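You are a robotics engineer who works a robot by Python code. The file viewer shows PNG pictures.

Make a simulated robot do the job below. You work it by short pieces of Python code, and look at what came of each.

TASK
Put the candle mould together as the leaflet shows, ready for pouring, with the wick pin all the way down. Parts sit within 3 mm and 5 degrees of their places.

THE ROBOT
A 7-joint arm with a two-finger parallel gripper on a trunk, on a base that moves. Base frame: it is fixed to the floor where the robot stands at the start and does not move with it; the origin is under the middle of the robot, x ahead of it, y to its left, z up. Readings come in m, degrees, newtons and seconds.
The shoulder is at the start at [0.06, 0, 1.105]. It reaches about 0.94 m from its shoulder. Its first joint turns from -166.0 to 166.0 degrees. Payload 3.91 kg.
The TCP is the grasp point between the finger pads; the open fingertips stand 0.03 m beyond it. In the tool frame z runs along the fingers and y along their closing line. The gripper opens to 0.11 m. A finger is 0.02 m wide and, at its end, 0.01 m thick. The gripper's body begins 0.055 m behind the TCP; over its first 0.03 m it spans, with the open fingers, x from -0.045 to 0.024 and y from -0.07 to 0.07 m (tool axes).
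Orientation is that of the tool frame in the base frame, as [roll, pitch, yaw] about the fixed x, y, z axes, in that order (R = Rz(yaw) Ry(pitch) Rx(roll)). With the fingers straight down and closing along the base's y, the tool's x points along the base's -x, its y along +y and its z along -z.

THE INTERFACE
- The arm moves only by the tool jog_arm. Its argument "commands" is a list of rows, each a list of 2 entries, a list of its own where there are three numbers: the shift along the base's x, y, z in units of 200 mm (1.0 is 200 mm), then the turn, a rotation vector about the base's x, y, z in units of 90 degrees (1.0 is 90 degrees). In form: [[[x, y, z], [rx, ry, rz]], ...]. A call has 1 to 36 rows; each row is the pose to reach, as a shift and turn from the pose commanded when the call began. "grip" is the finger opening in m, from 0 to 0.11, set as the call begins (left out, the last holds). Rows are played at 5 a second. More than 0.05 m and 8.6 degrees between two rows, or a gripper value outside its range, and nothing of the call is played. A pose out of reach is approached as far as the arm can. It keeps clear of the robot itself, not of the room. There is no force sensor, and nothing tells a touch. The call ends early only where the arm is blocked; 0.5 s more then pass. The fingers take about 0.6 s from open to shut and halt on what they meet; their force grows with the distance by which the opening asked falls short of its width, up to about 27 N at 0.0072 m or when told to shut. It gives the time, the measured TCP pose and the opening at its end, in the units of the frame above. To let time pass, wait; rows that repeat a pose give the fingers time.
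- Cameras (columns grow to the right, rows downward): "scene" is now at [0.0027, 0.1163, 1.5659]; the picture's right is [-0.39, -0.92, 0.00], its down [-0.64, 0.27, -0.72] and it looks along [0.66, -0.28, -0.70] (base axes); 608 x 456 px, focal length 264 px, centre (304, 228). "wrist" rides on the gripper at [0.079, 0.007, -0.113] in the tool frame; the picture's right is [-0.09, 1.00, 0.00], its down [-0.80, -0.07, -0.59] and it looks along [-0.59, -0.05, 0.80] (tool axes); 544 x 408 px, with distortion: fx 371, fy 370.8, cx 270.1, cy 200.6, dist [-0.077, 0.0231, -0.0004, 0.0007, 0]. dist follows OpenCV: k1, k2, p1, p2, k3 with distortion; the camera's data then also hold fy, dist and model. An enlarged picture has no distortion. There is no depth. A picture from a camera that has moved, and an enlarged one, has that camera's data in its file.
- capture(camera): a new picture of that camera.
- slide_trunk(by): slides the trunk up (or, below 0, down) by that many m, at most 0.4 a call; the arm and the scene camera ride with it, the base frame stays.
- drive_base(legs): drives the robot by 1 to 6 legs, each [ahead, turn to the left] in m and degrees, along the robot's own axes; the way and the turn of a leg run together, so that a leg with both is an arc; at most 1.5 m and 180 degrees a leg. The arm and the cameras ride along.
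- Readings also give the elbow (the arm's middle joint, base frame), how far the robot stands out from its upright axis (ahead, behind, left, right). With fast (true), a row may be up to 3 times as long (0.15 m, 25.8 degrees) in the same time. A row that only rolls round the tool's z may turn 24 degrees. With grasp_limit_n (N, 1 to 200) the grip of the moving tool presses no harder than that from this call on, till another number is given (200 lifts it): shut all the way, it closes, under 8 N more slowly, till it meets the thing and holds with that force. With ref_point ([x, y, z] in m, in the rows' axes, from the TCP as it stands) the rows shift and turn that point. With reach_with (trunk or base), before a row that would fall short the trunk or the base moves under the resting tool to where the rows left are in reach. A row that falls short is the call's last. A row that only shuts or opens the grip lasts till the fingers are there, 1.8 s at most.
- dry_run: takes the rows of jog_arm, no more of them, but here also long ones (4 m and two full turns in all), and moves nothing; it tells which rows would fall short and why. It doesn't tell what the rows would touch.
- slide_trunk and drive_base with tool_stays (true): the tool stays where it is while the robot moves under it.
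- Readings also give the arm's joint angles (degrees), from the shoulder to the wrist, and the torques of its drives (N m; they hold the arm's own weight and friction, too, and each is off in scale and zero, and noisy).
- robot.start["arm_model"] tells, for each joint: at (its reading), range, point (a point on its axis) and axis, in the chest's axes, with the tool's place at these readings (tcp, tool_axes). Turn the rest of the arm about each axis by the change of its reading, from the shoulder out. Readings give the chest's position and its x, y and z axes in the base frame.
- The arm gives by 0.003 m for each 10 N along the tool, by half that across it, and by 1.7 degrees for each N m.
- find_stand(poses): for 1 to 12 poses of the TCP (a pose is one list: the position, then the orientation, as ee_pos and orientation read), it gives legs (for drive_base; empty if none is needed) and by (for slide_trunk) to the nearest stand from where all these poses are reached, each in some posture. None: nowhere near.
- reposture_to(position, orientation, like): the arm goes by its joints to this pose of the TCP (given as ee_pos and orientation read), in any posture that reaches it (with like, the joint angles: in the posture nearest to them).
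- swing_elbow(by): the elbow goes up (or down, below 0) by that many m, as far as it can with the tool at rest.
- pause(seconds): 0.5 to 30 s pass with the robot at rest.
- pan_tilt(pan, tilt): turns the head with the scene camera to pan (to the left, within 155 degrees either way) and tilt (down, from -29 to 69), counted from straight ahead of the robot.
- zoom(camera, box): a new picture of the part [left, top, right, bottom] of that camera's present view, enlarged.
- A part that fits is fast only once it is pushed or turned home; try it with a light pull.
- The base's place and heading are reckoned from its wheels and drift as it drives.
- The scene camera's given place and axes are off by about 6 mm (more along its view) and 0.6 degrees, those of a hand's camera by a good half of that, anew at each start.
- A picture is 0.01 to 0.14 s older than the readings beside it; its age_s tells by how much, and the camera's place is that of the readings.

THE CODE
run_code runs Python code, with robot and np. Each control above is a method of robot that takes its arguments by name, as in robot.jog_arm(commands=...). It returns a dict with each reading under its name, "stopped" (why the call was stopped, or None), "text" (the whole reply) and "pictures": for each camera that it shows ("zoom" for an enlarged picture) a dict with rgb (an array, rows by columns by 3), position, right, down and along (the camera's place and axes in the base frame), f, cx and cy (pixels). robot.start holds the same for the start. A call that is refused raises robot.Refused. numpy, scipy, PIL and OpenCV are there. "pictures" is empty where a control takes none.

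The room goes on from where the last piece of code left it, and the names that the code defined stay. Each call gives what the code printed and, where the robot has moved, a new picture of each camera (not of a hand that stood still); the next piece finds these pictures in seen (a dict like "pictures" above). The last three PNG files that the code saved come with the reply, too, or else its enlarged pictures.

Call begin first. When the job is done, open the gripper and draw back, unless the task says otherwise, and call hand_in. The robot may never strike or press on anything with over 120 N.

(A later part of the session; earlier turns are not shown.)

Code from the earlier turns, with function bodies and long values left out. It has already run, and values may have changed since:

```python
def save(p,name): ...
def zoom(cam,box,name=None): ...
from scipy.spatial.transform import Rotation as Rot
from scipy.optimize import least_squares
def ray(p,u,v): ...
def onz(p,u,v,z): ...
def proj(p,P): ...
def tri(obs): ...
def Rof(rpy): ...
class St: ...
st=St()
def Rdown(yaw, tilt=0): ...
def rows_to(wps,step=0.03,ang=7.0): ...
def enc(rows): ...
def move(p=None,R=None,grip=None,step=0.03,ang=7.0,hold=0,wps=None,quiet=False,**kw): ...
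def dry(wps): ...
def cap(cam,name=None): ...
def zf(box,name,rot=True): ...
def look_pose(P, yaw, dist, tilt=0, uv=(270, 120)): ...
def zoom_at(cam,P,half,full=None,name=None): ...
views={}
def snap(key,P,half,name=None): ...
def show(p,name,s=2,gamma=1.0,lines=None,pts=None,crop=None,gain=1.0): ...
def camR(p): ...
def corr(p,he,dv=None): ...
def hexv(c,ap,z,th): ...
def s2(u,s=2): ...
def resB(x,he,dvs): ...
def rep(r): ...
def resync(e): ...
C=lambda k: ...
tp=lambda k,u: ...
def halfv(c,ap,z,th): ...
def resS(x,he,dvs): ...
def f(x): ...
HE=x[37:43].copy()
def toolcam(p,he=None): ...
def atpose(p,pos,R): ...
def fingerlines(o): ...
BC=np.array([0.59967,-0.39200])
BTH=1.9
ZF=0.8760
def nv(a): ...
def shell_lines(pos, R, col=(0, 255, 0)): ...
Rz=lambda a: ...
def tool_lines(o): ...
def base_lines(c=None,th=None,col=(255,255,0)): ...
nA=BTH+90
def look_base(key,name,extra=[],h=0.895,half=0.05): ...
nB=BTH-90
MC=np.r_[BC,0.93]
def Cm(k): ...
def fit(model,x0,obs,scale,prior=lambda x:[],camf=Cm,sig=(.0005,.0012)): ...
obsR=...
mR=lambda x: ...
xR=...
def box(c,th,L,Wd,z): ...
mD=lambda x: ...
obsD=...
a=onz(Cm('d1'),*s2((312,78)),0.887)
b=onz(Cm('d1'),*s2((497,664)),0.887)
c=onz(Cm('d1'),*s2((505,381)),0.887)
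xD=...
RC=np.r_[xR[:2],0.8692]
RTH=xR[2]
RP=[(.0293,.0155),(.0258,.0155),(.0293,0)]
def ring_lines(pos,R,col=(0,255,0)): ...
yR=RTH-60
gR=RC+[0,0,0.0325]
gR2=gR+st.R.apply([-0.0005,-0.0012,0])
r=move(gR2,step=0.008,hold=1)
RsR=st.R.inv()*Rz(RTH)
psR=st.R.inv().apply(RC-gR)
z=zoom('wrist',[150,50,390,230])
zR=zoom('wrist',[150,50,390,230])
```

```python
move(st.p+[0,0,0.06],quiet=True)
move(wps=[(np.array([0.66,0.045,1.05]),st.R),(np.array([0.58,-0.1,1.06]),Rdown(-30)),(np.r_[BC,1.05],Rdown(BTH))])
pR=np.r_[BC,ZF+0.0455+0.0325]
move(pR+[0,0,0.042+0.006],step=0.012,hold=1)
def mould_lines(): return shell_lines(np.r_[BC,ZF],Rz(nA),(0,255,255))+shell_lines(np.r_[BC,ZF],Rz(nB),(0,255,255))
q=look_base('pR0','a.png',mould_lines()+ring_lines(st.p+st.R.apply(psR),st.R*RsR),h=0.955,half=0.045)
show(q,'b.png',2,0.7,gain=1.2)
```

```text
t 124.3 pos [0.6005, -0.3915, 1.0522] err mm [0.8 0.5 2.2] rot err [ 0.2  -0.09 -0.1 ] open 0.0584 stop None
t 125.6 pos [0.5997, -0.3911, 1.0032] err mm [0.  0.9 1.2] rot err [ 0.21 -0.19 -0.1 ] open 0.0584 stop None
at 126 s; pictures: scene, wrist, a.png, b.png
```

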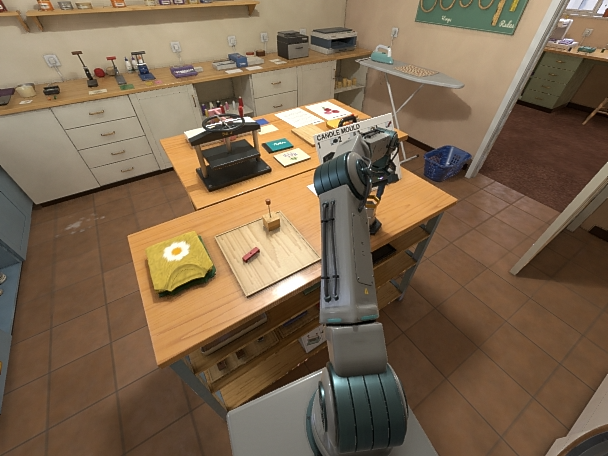

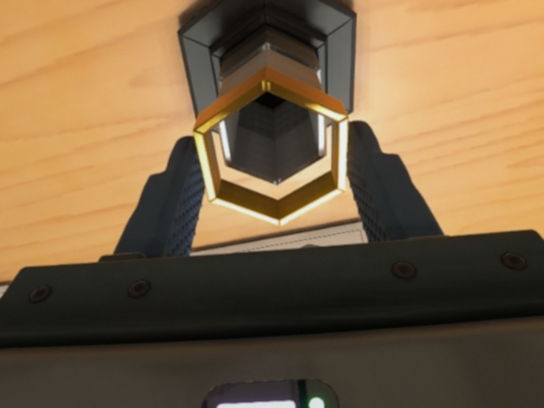

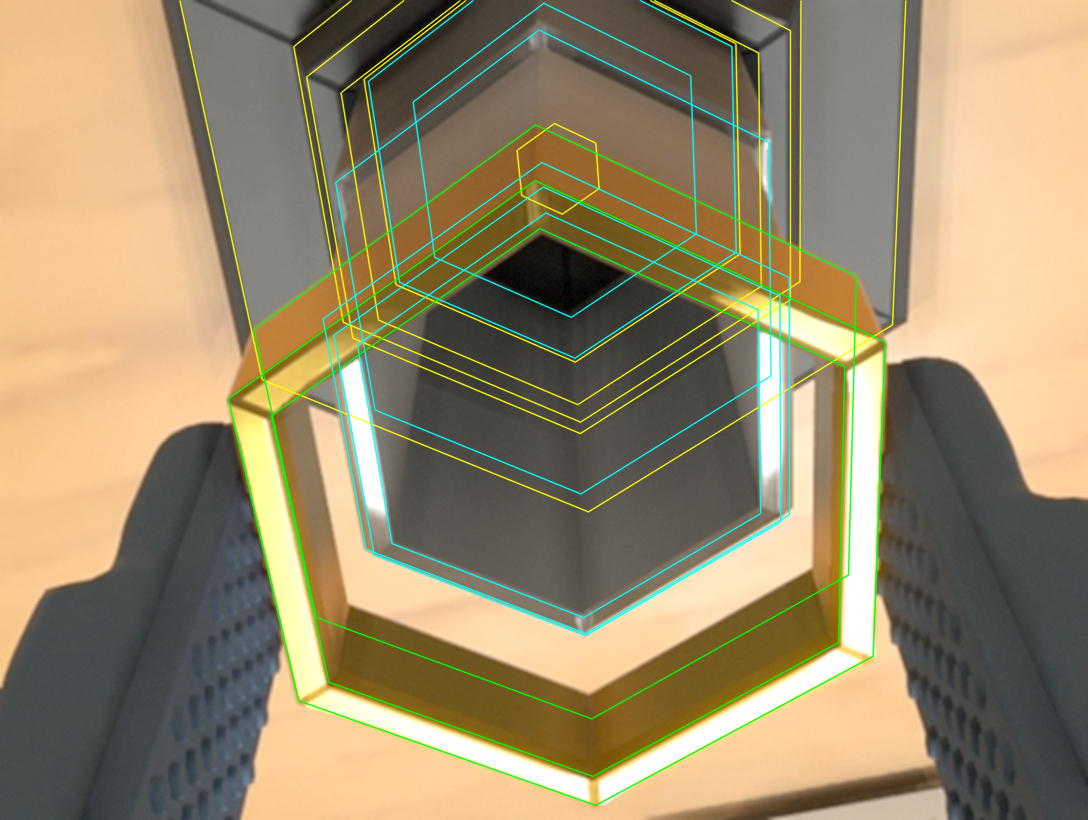

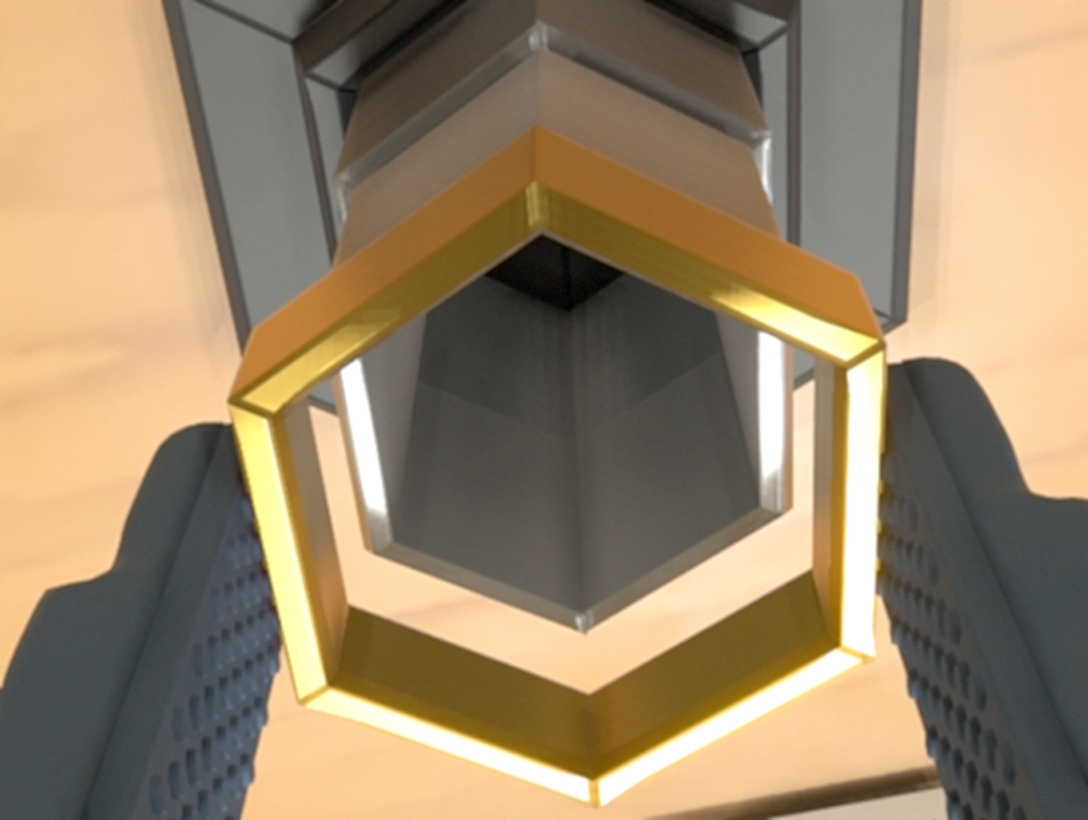

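```python
pR2=pR+[-0.0003,0,0]
base_t=st.last['joint torques'][1]; print(base_t)
for dz in (0.043,0.038,0.030,0.015,0.004):
    r=move(pR2+[0,0,dz],step=0.003); print(r['joint torques'])
    if r['joint torques'][1]>base_t+4: break
q=look_base('pR1','a.png',mould_lines()+ring_lines(st.p+st.R.apply(psR),st.R*RsR),h=0.935,half=0.045)
show(q,'b.png',2,0.7,gain=1.2)
```

```text
-22.34
t 126.7 pos [0.6008, -0.3921, 0.9979] err mm [ 1.4 -0.1  0.9] rot err [ 0.2  -0.09 -0.1 ] open 0.0584 stop None
[-0.76, -22.24, -3.94, -5.52, 0.02, 0.02, 0.0]
t 127.4 pos [0.5988, -0.3917, 0.9912] err mm [-0.6  0.3 -0.8] rot err [ 0.2  -0.09 -0.2 ] open 0.0584 stop None
[-0.95, -22.15, -3.77, -5.7, 0.11, 0.02, 0.01]
t 128.4 pos [0.6011, -0.3916, 0.9828] err mm [ 1.7  0.4 -1.2] rot err [ 0.2  -0.09 -0.1 ] open 0.0584 stop None
[-0.74, -22.32, -3.82, -5.56, 0.06, 0.01, 0.02]
t 129.7 pos [0.599, -0.393, 0.9694] err mm [-0.4 -1.   0.4] rot err [ 0.2  -0.09 -0.1 ] open 0.0584 stop None
[-0.46, -22.32, -3.85, -5.85, 0.02, 0.09, 0.04]
t 130.9 pos [0.5994, -0.3919, 0.9583] err mm [0.  0.1 0.3] rot err [ 0.2  -0.09 -0.1 ] open 0.0584 stop None
[-0.58, -22.21, -3.91, -5.82, 0.02, 0.11, 0.08]
at 131 s; pictures: scene, wrist, a.png, b.png
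```

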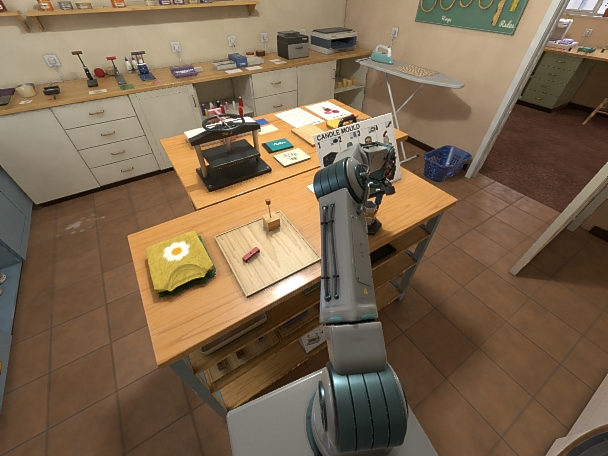

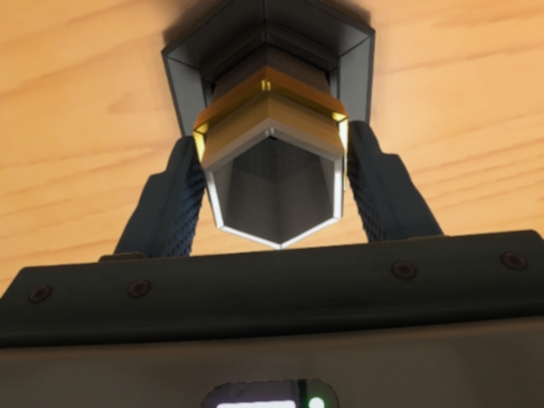

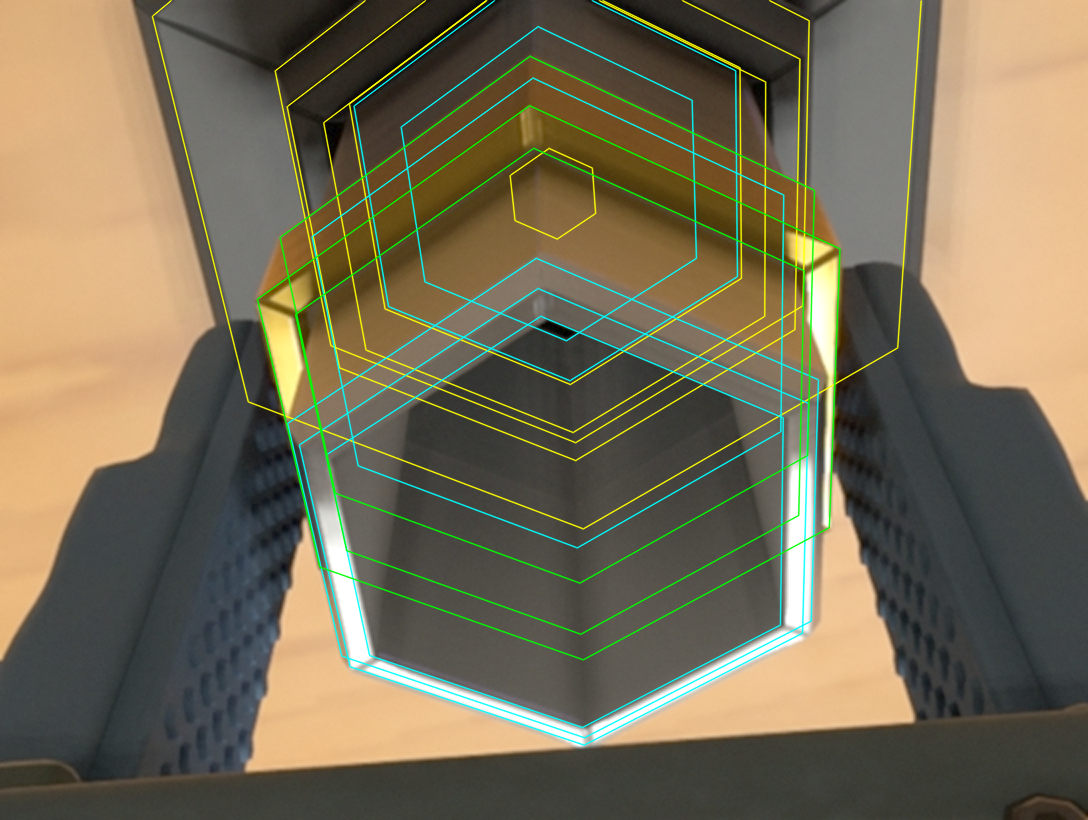

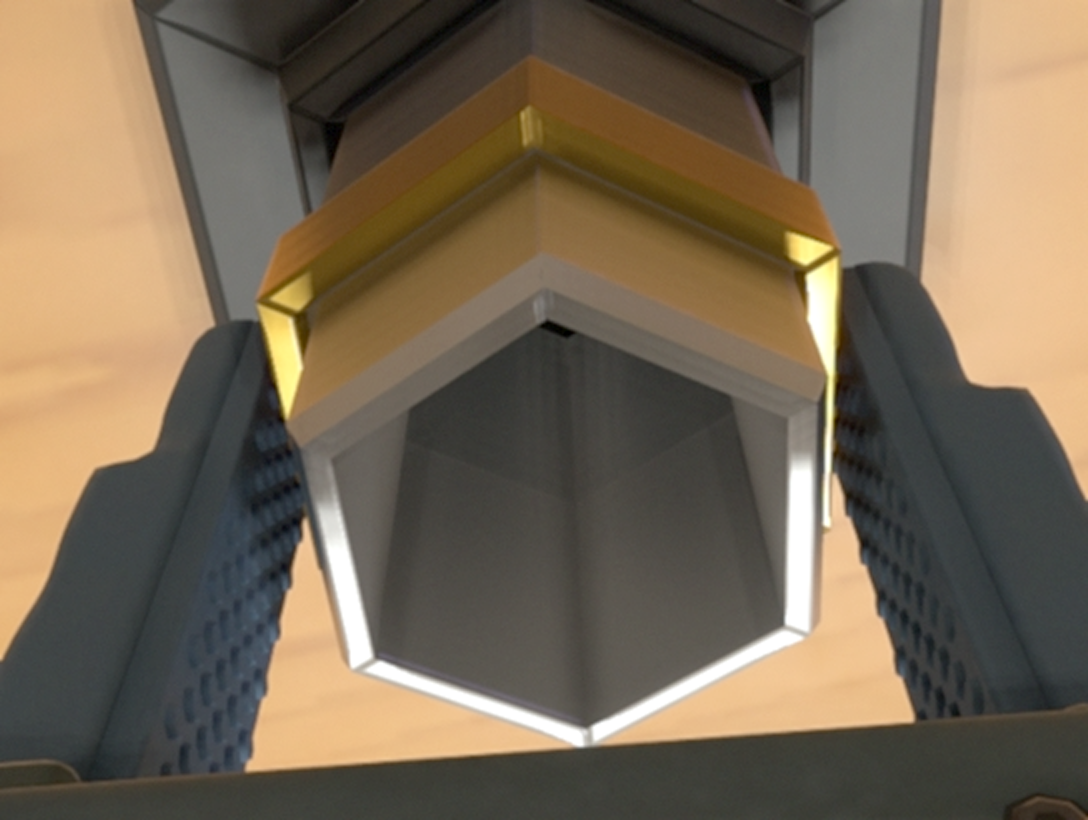

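```python
for dz in (0.001,0.0,-0.001,-0.002,-0.003):
    r=move(pR2+[0,0.0002,dz],step=0.0015); print(dz,r['joint torques'])
    if r['joint torques'][1]>base_t+4: break
r=move(grip=0.064,hold=3); print(r['joint torques'])
r=move(grip=0.078,hold=2)
move(st.p+[0,0,0.07],step=0.012)
p,R=look_pose(MC,0,0.24,tilt=30,uv=(270,120)); print(p)
move(p,R)
q=look_base('m1','a.png',mould_lines()+ring_lines(np.r_[BC,ZF+0.0455],Rz(BTH)),h=0.92,half=0.06)
show(q,'b.png',2,0.7,gain=1.2)
```

```text
t 132.3 pos [0.5995, -0.3928, 0.9559] err mm [ 0.1 -1.   0.9] rot err [ 0.2  -0.09 -0.1 ] open 0.0584 stop None
0.001 [-1.0, -22.08, -4.04, -5.48, -0.12, 0.08, 0.11]
t 132.9 pos [0.5997, -0.3916, 0.9547] err mm [0.3 0.2 0.7] rot err [ 0.1  0.  -0.2] open 0.0584 stop None
0.0 [-1.0, -21.17, -3.68, -4.66, -0.02, -0.21, -0.03]
t 133.4 pos [0.5997, -0.3914, 0.9547] err mm [0.3 0.4 1.7] rot err [-0.   0.1  0. ] open 0.0584 stop None
-0.001 [-1.61, -18.9, -2.97, -4.31, 0.2, 0.45, 0.13]
t 133.8 pos [0.5999, -0.3916, 0.9547] err mm [0.5 0.2 2.7] rot err [-0.   0.1  0. ] open 0.0584 stop None
-0.002 [-0.76, -19.48, -3.04, -4.91, 0.28, -0.24, 0.07]
t 134.0 pos [0.5999, -0.3916, 0.9547] err mm [0.5 0.2 3.7] rot err [-0.   0.1 -0.1] open 0.0584 stop None
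-0.003 [-0.65, -18.71, -2.75, -3.65, 0.18, 0.11, -0.05]
t 135.2 pos [0.6006, -0.3913, 0.9505] err mm [ 1.2  0.5 -0.5] rot err [-0.   0.1  0. ] open 0.0642 stop None
[-0.78, -22.09, -3.83, -5.38, -0.02, 0.12, 0.06]
t 136.2 pos [0.6006, -0.3914, 0.9505] err mm [ 1.2  0.4 -0.5] rot err [-0.   0.1 -0.1] open 0.0782 stop None
t 137.8 pos [0.5986, -0.392, 1.0219] err mm [-0.8 -0.2  0.9] rot err [-0.   0.1 -0.1] open 0.0782 stop None
[ 0.52994685 -0.39076655  1.01180977]
t 139.2 pos [0.5306, -0.391, 1.0121] err mm [ 0.7 -0.2  0.3] rot err [-0.17 -0.3   0.4 ] open 0.0782 stop None
at 140 s; pictures: scene, wrist, a.png, b.png
```

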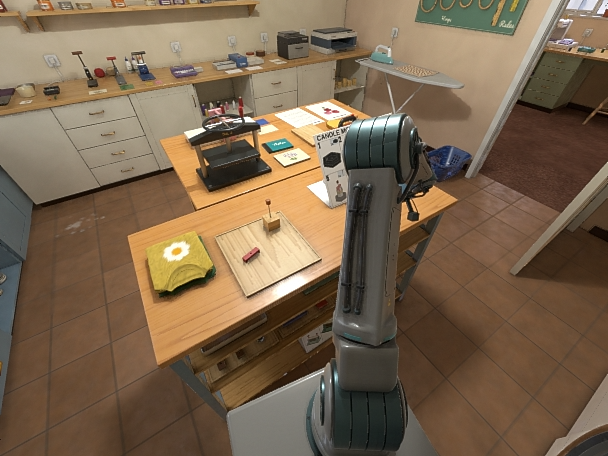

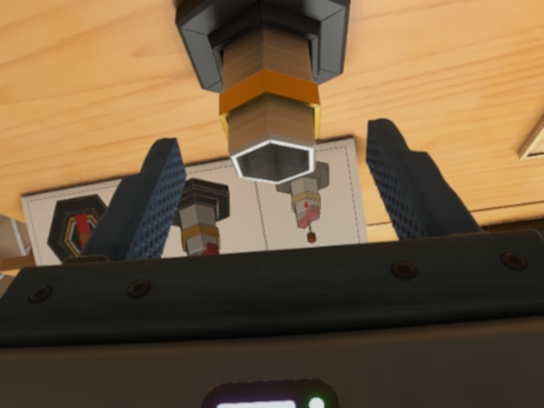

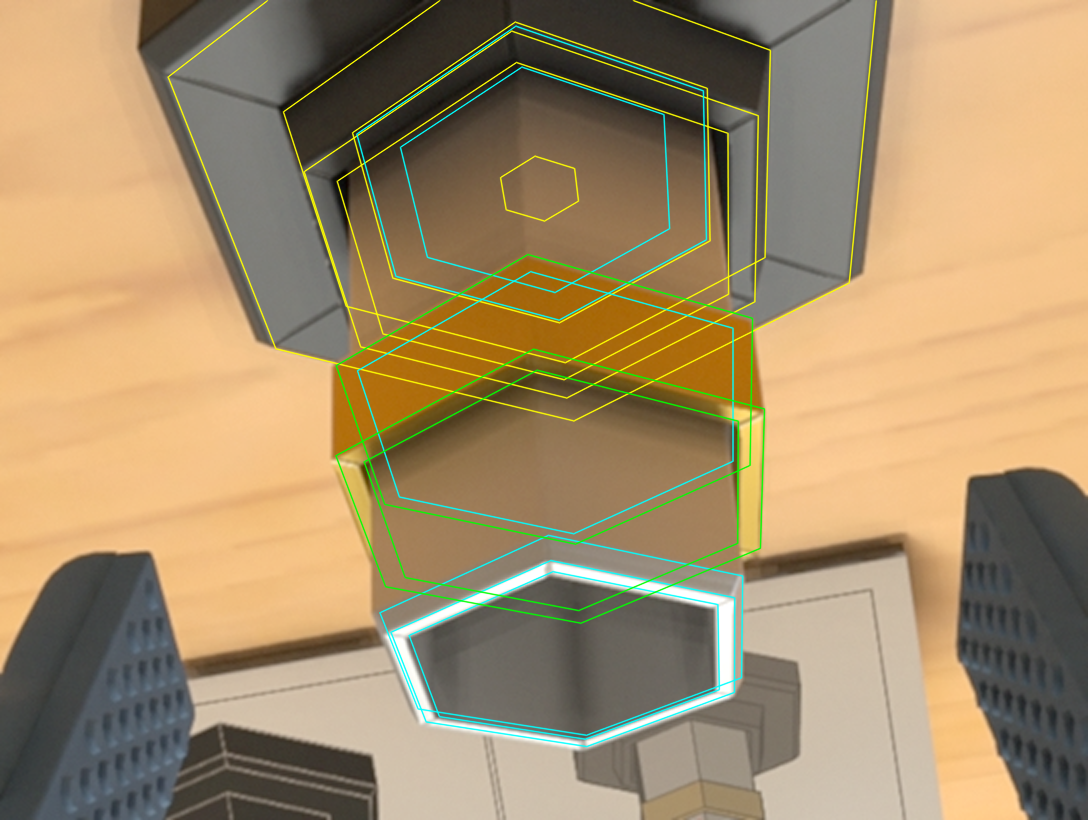

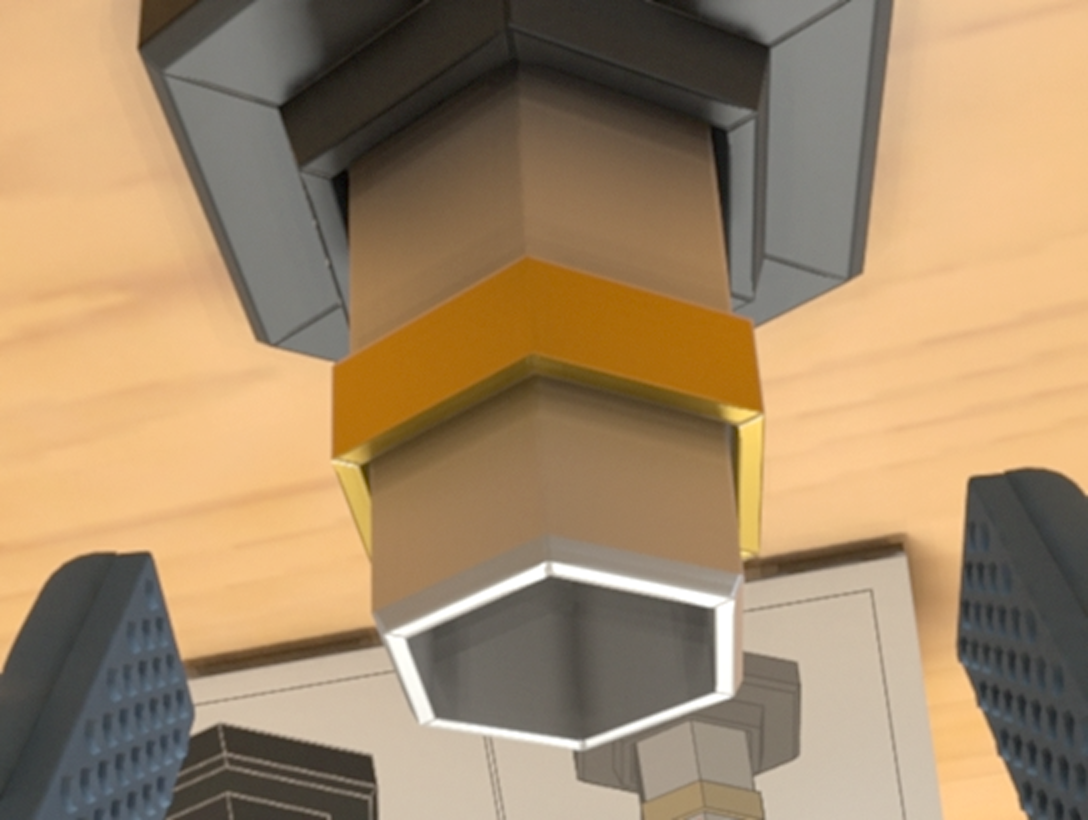

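```python
DC=np.r_[xD[:2],0.8692]; DTH=xD[2]
def bar_lines(pos,R,col=(0,255,0)):
    L=[]
    for l,z in ((.0316,.0176),(.0316,.0079),(.0316,0)):
        b=box((0,0),0,l,.0088,z); L.append((R.apply(np.vstack([b,b[:1]]))+pos,col))
    a=np.linspace(0,2*np.pi,25); L.append((R.apply(np.stack([.0031*np.cos(a),.0031*np.sin(a),0*a+.0176],1))+pos,col))
    return L
gD=DC+[0,0,0.033]; yD=DTH-90
move(wps=[(np.array([0.54,-0.37,1.06]),Rdown(0,15)),(np.array([0.58,-0.1,1.06]),Rdown(15)),(gD+[0,0,0.11],Rdown(yD))],grip=0.078)
r=move(gD+[0,0,0.035],step=0.015,hold=1); print(r['joint angles'])
z=snap('gD',DC+[0,0,.01],0.045)
show(atpose(z,st.p,st.R),'a.png',2,lines=bar_lines(DC,Rz(DTH)))
```

```text
t 143.9 pos [0.6082, 0.0615, 1.0127] err mm [-0.   0.   0.5] rot err [-0.14  0.04  0.06] open 0.0782 stop None
t 145.4 pos [0.6093, 0.0623, 0.9374] err mm [1.1 0.8 0.2] rot err [-0.   -0.    0.06] open 0.0782 stop None
[-30.4, 46.8, -35.2, 93.9, 33.1, 50.1, -46.3]
at 146 s; pictures: scene, wrist, a.png
```

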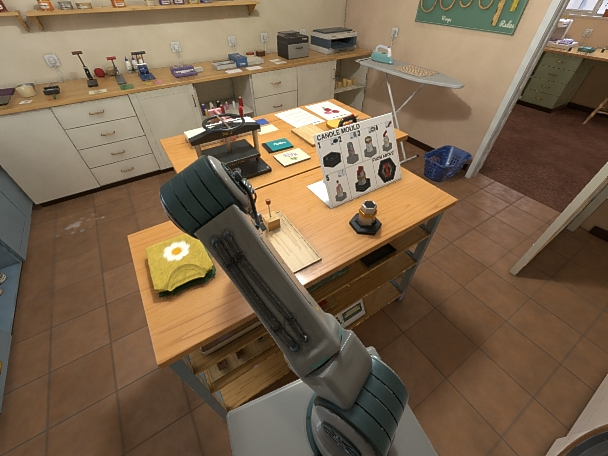

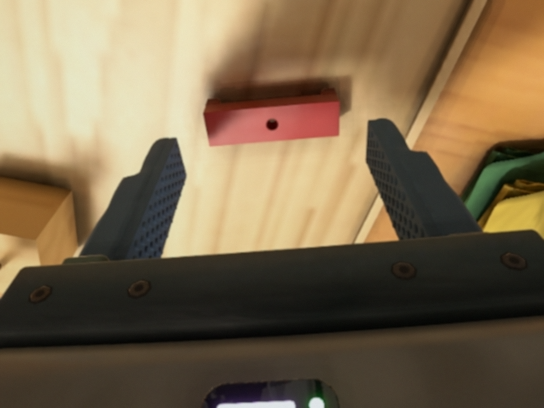

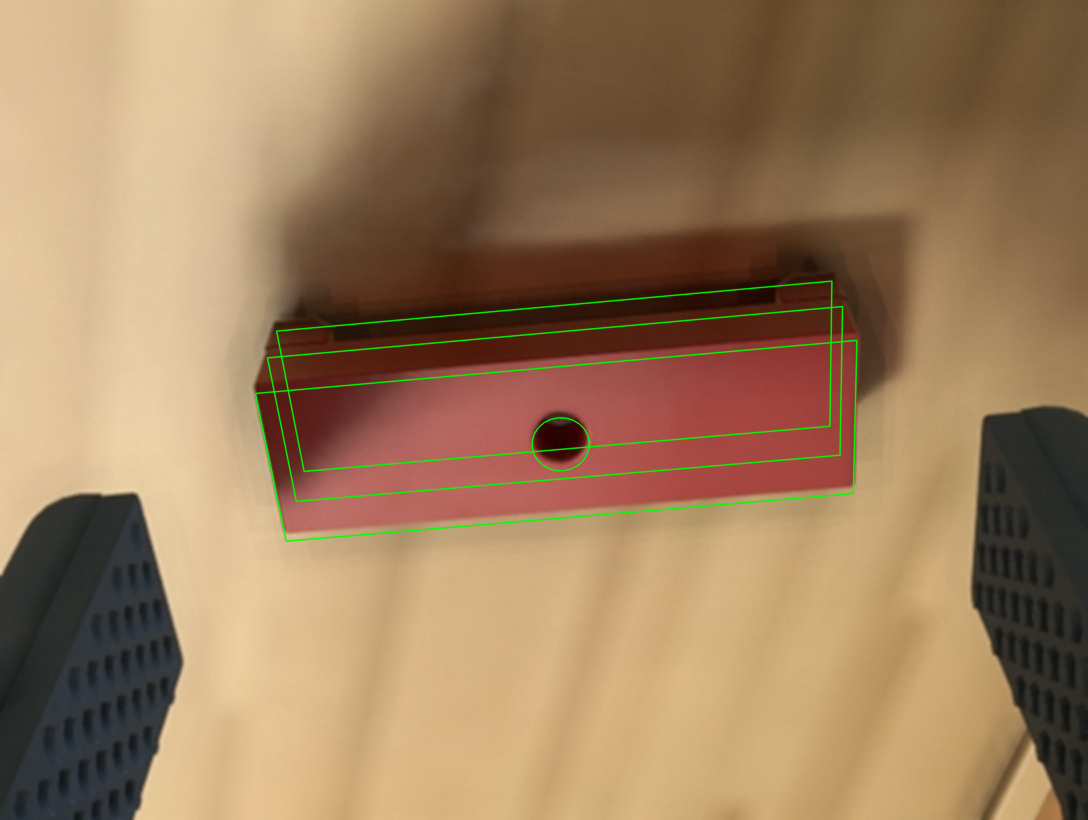

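```python
gD2=gD+st.R.apply([0.0008,0,0])
move(gD2+[0,0,0.03],quiet=True)
r=move(gD2,step=0.008,hold=1); print(r['joint torques'])
move(grip=0.068,hold=2)
RsD=st.R.inv()*Rz(DTH); psD=st.R.inv().apply(DC-gD)
z=zoom('wrist',[150,50,390,230]); show(toolcam(z),'a.png',2,lines=bar_lines(psD,RsD))
move(grip=0.05,hold=4)
move(st.p+[0,0,0.02],step=0.007)
zD=zoom('wrist',[150,50,390,230]); show(toolcam(zD),'b.png',2,lines=bar_lines(psD,RsD))
```

```text
t 147.6 pos [0.6084, 0.0612, 0.9037] err mm [0.9 0.1 1.5] rot err [-0.   -0.    0.06] open 0.0782 stop None
[-0.83, -18.52, -3.3, -4.58, 0.05, 0.02, 0.02]
t 148.6 pos [0.608, 0.0612, 0.9029] err mm [0.5 0.1 0.7] rot err [-0.   -0.    0.06] open 0.0684 stop None
t 150.0 pos [0.608, 0.0613, 0.9028] err mm [0.5 0.2 0.6] rot err [-0.   -0.    0.06] open 0.0634 stop None
t 151.0 pos [0.6077, 0.0612, 0.9235] err mm [0.2 0.1 1.3] rot err [-0.   -0.    0.06] open 0.0634 stop None
at 151 s; pictures: scene, wrist, a.png, b.png
```

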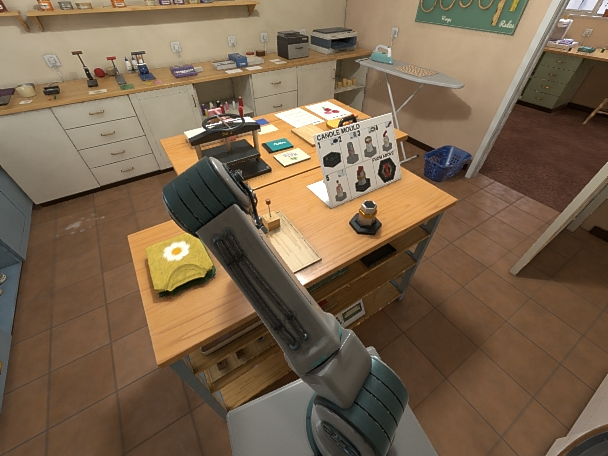

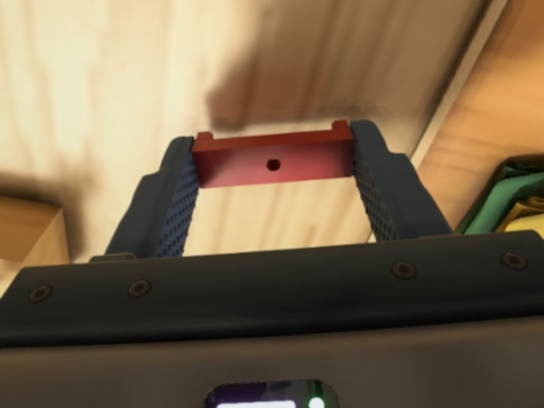

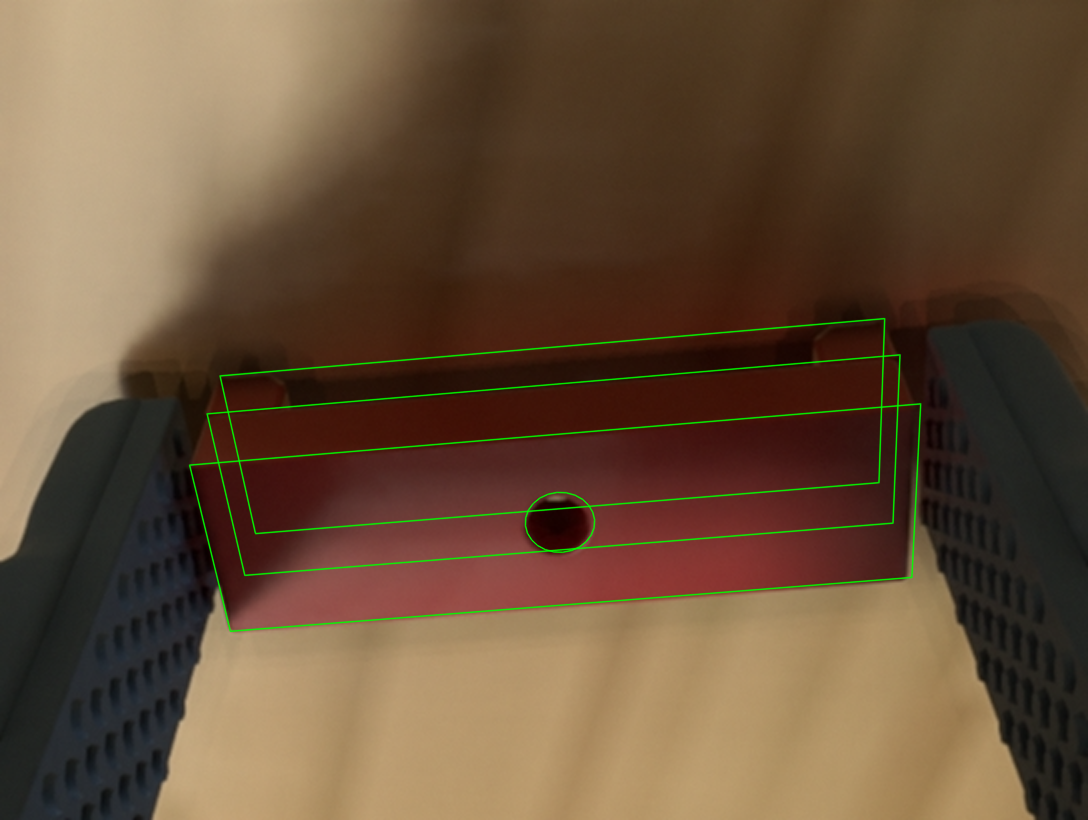

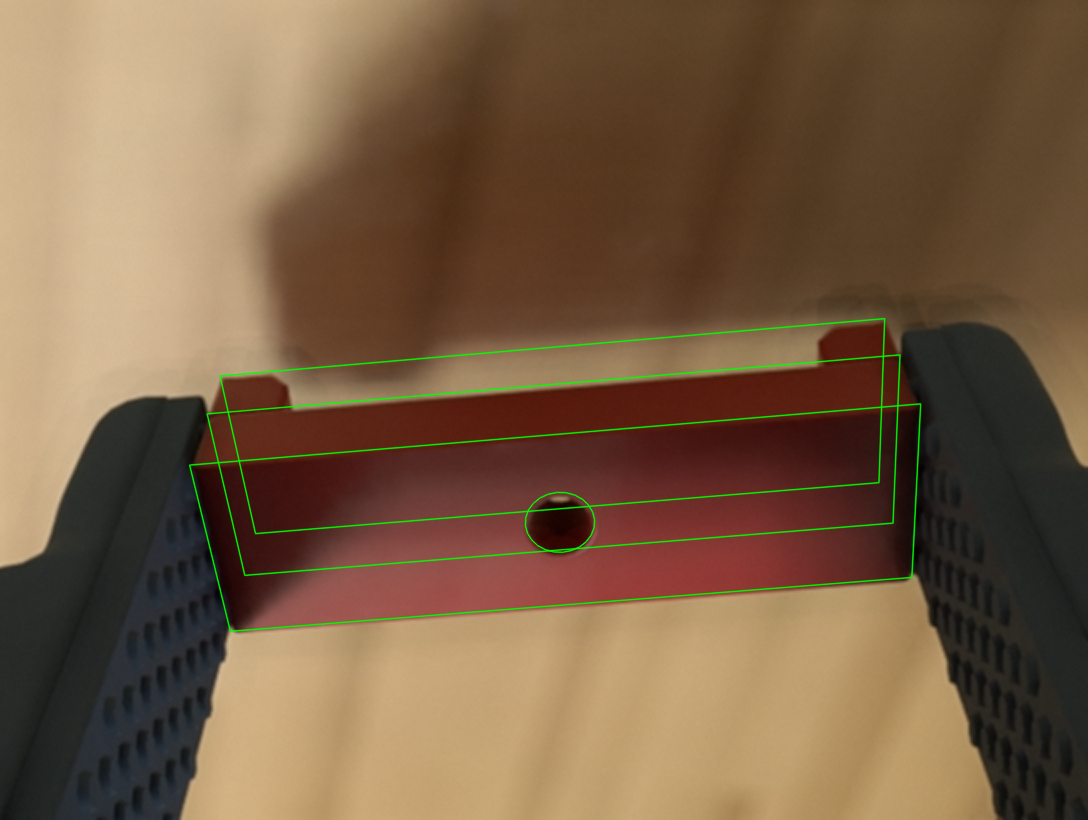

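```python
move(st.p+[0,0,0.06],quiet=True)
move(wps=[(np.array([0.59,0.02,1.04]),st.R),(np.array([0.58,-0.15,1.05]),Rdown(12)),(np.r_[BC,1.04],Rdown(BTH))])
ZT=ZF+0.0875
pD=np.r_[BC,ZT-0.0079+0.033]
move(pD+[0,0,0.013],step=0.012,hold=1)
def top_lines(): 
    return [(np.vstack([h,h[:1]]),(0,255,255)) for h in (hexv(BC,a,ZF+z,BTH) for a,z in [(.0205,.0875),(.0227,.0875),(.024,.0848)])]
q=look_base('pD0','a.png',top_lines()+bar_lines(st.p+st.R.apply(psD),st.R*RsD),h=0.955,half=0.045)
show(q,'b.png',2,0.7,gain=1.2)
```

```text
t 155.9 pos [0.5998, -0.391, 1.0399] err mm [ 0.1  1.  -0.1] rot err [0.09 0.2  0.3 ] open 0.0634 stop None
t 157.1 pos [0.5996, -0.3932, 1.0008] err mm [-0.1 -1.2 -0.8] rot err [0.1 0.1 0.3] open 0.0634 stop None
at 158 s; pictures: scene, wrist, a.png, b.png
```

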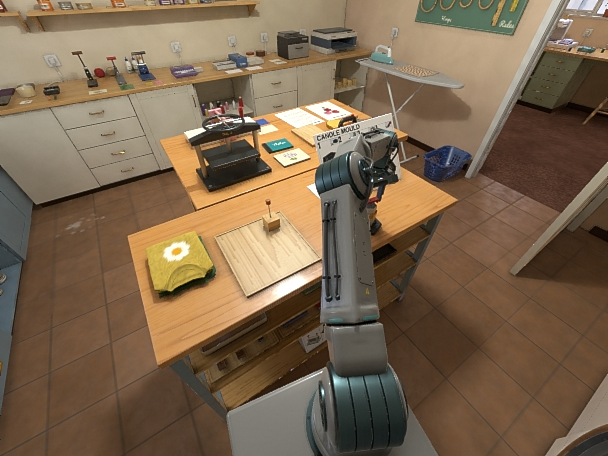

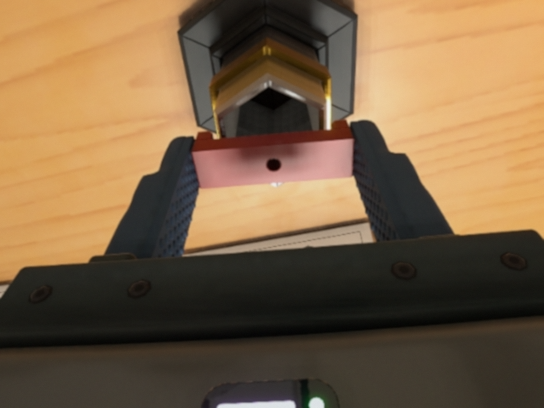

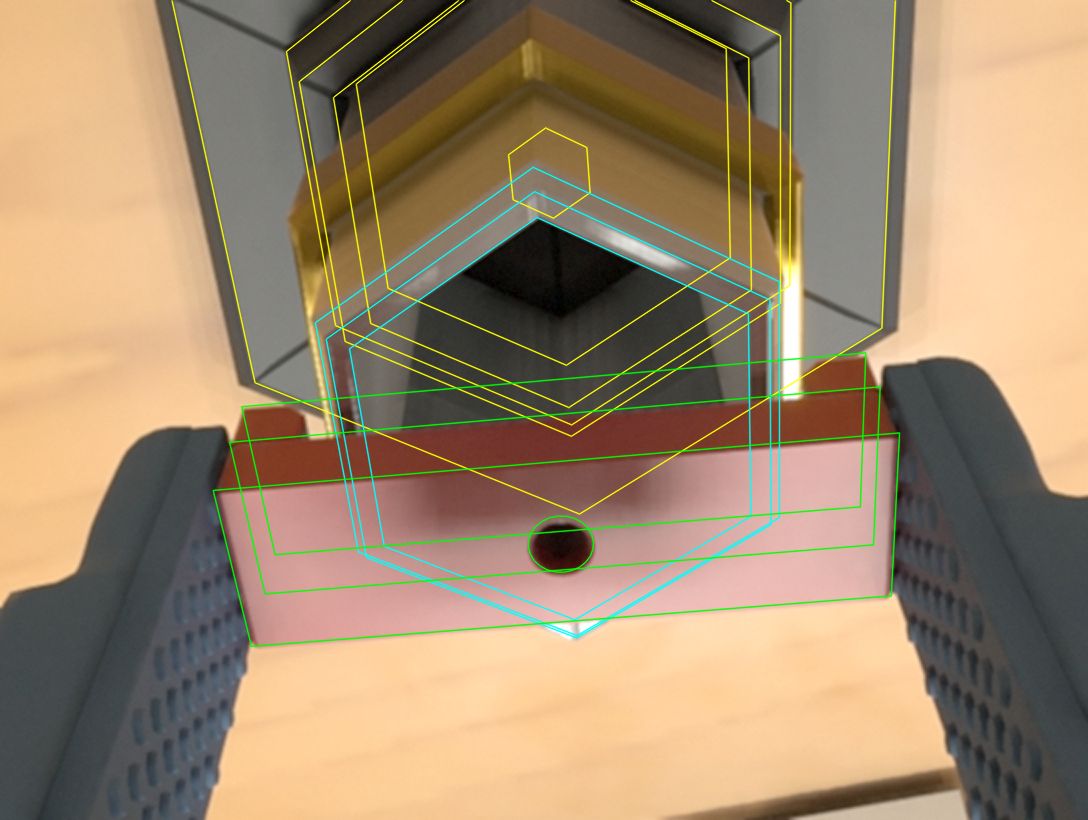

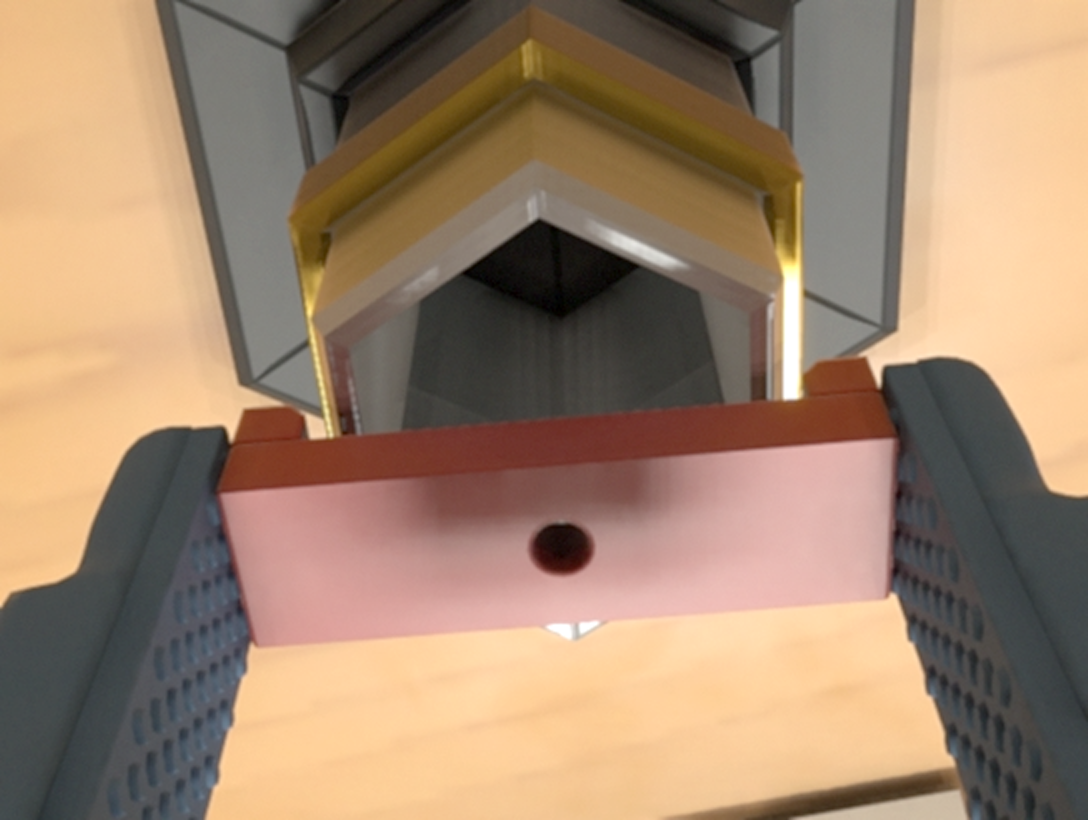

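```python
pD2=pD+[-0.0001,0.0001,0]
base_t=st.last['joint torques'][1]; print(base_t)
for dz in (0.008,0.004,0.0015,0.0003,-0.0007,-0.0015):
    r=move(pD2+[0,0,dz],step=0.002); print(dz,r['joint torques'])
    if r['joint torques'][1]>base_t+2.2: break
q=look_base('pD1','a.png',top_lines()+bar_lines(st.p+st.R.apply(psD),st.R*RsD),h=0.955,half=0.045)
show(q,'b.png',2,0.7,gain=1.2)
```

```text
-22.22
t 158.5 pos [0.5988, -0.3924, 0.998] err mm [-0.8 -0.5  1.4] rot err [-0.01  0.2   0.3 ] open 0.0634 stop None
0.008 [-0.46, -21.78, -3.63, -5.84, 0.0, 0.19, 0.07]
t 159.2 pos [0.6006, -0.3914, 0.9941] err mm [1.  0.5 1.5] rot err [-0.01  0.2   0.3 ] open 0.0634 stop None
0.004 [-0.85, -21.22, -3.46, -5.29, 0.08, 0.12, 0.0]
t 160.0 pos [0.5991, -0.3911, 0.9913] err mm [-0.5  0.8  1.2] rot err [-0.   0.1  0.3] open 0.0634 stop None
0.0015 [-1.11, -21.11, -3.74, -5.38, -0.05, 0.26, 0.1]
t 160.4 pos [0.6001, -0.3931, 0.9916] err mm [ 0.5 -1.2  2.7] rot err [-0.  -0.   0.4] open 0.0634 stop None
0.0003 [-0.78, -19.5, -3.1, -4.37, -0.01, 0.18, -0.01]
at 161 s; pictures: scene, wrist, a.png, b.png
```

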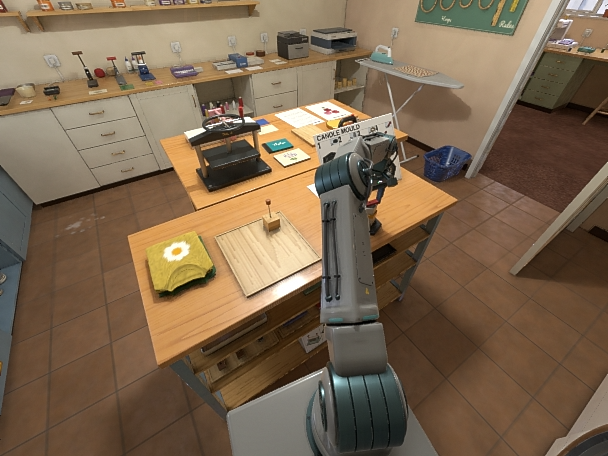

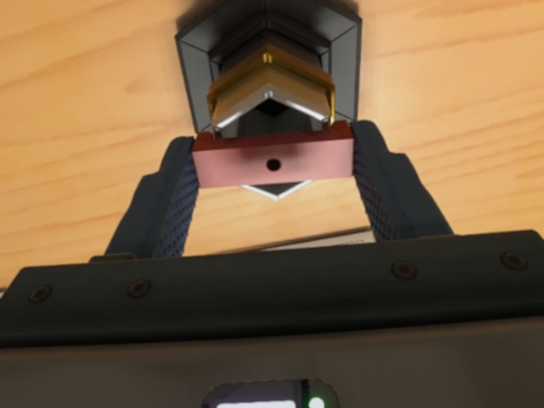

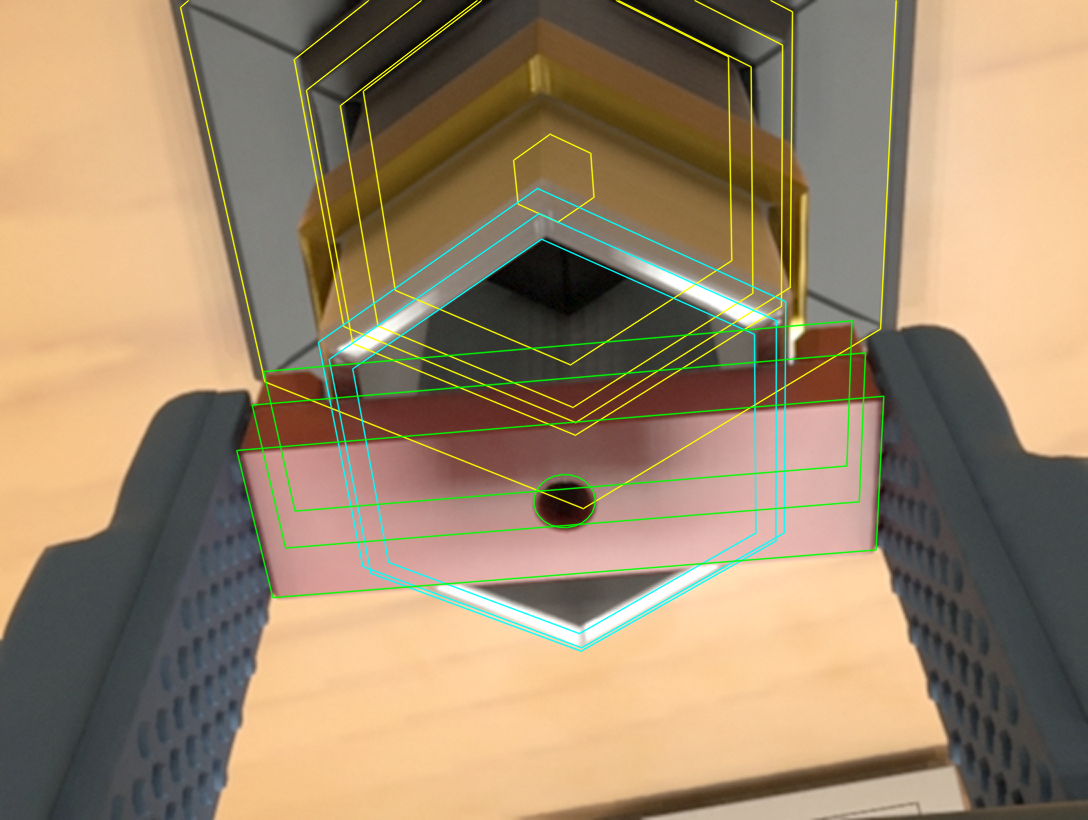

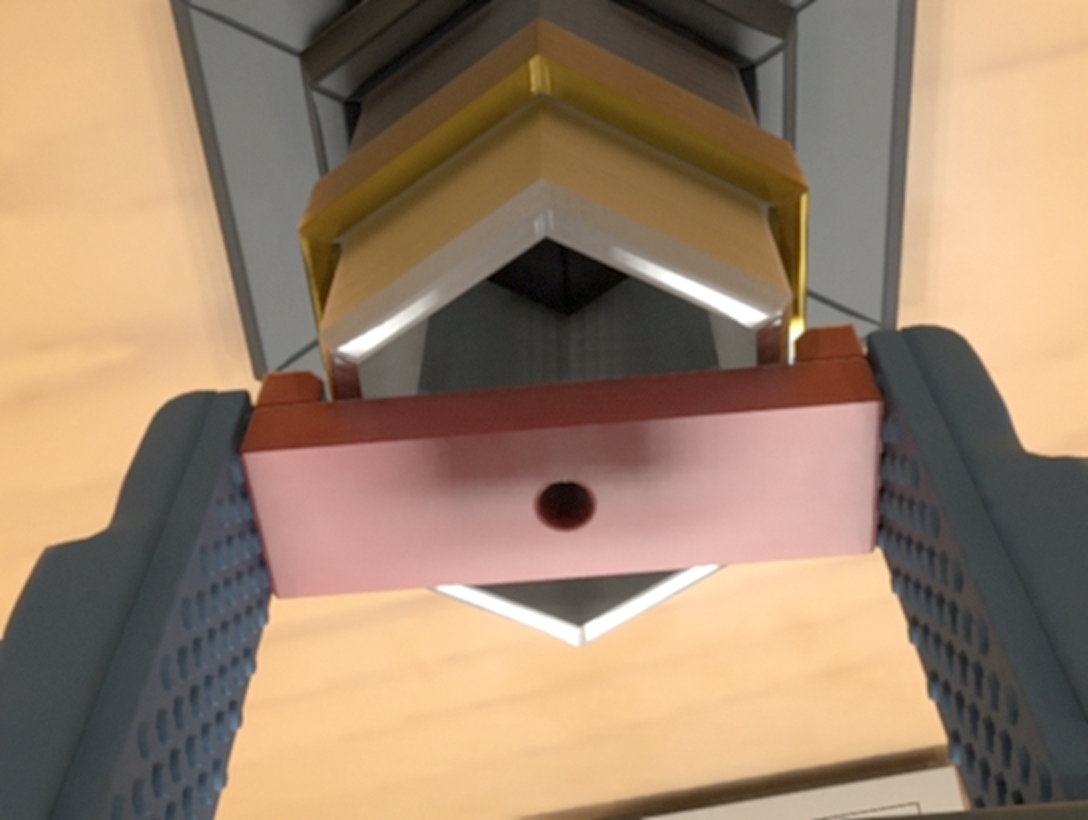

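```python
r=move(grip=0.069,hold=3); print(r['joint torques'])
r=move(grip=0.085,hold=2)
move(st.p+[0,0,0.045],step=0.012)
MT=np.r_[BC,0.96]
barpos=np.r_[BC,ZT-0.0079]
p,R=look_pose(MT,0,0.22,tilt=25,uv=(270,130)); print(p)
move(p,R)
z=snap('m2',MT,0.04); show(Cm('m2'),'a.png',2,0.8)
move(st.p+[0,0,0.02],quiet=True)
p,R=look_pose(MT,-88,0.22,tilt=10,uv=(270,130)); print(p)
move(p,R)
z=snap('m3',MT,0.04); show(Cm('m3'),'b.png',2,0.8)
show(Cm('m3'),'c.png',2,0.8,lines=top_lines()+bar_lines(barpos,Rz(nA)))
```

```text
t 162.1 pos [0.5999, -0.392, 0.9887] err mm [ 0.3 -0.1 -0.2] rot err [-0.  -0.   0.4] open 0.0686 stop None
[-0.76, -21.79, -3.66, -5.49, -0.03, 0.12, 0.04]
t 163.1 pos [0.5999, -0.392, 0.9887] err mm [ 0.3 -0.1 -0.2] rot err [-0.  -0.   0.4] open 0.0842 stop None
t 164.4 pos [0.6, -0.3905, 1.0354] err mm [0.4 1.4 1.5] rot err [-0.1 -0.   0.4] open 0.0842 stop None
[ 0.54883385 -0.39100354  1.03015491]
t 165.7 pos [0.5505, -0.3902, 1.031] err mm [1.7 0.8 0.8] rot err [-0.36 -0.2  -0.17] open 0.0842 stop None
[ 0.59958584 -0.36103755  1.0409218 ]
t 169.8 pos [0.5991, -0.3619, 1.0419] err mm [-0.5 -0.9  1. ] rot err [0.09 0.2  0.27] open 0.0842 stop None
at 170 s; pictures: scene, wrist, a.png, b.png, c.png
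```

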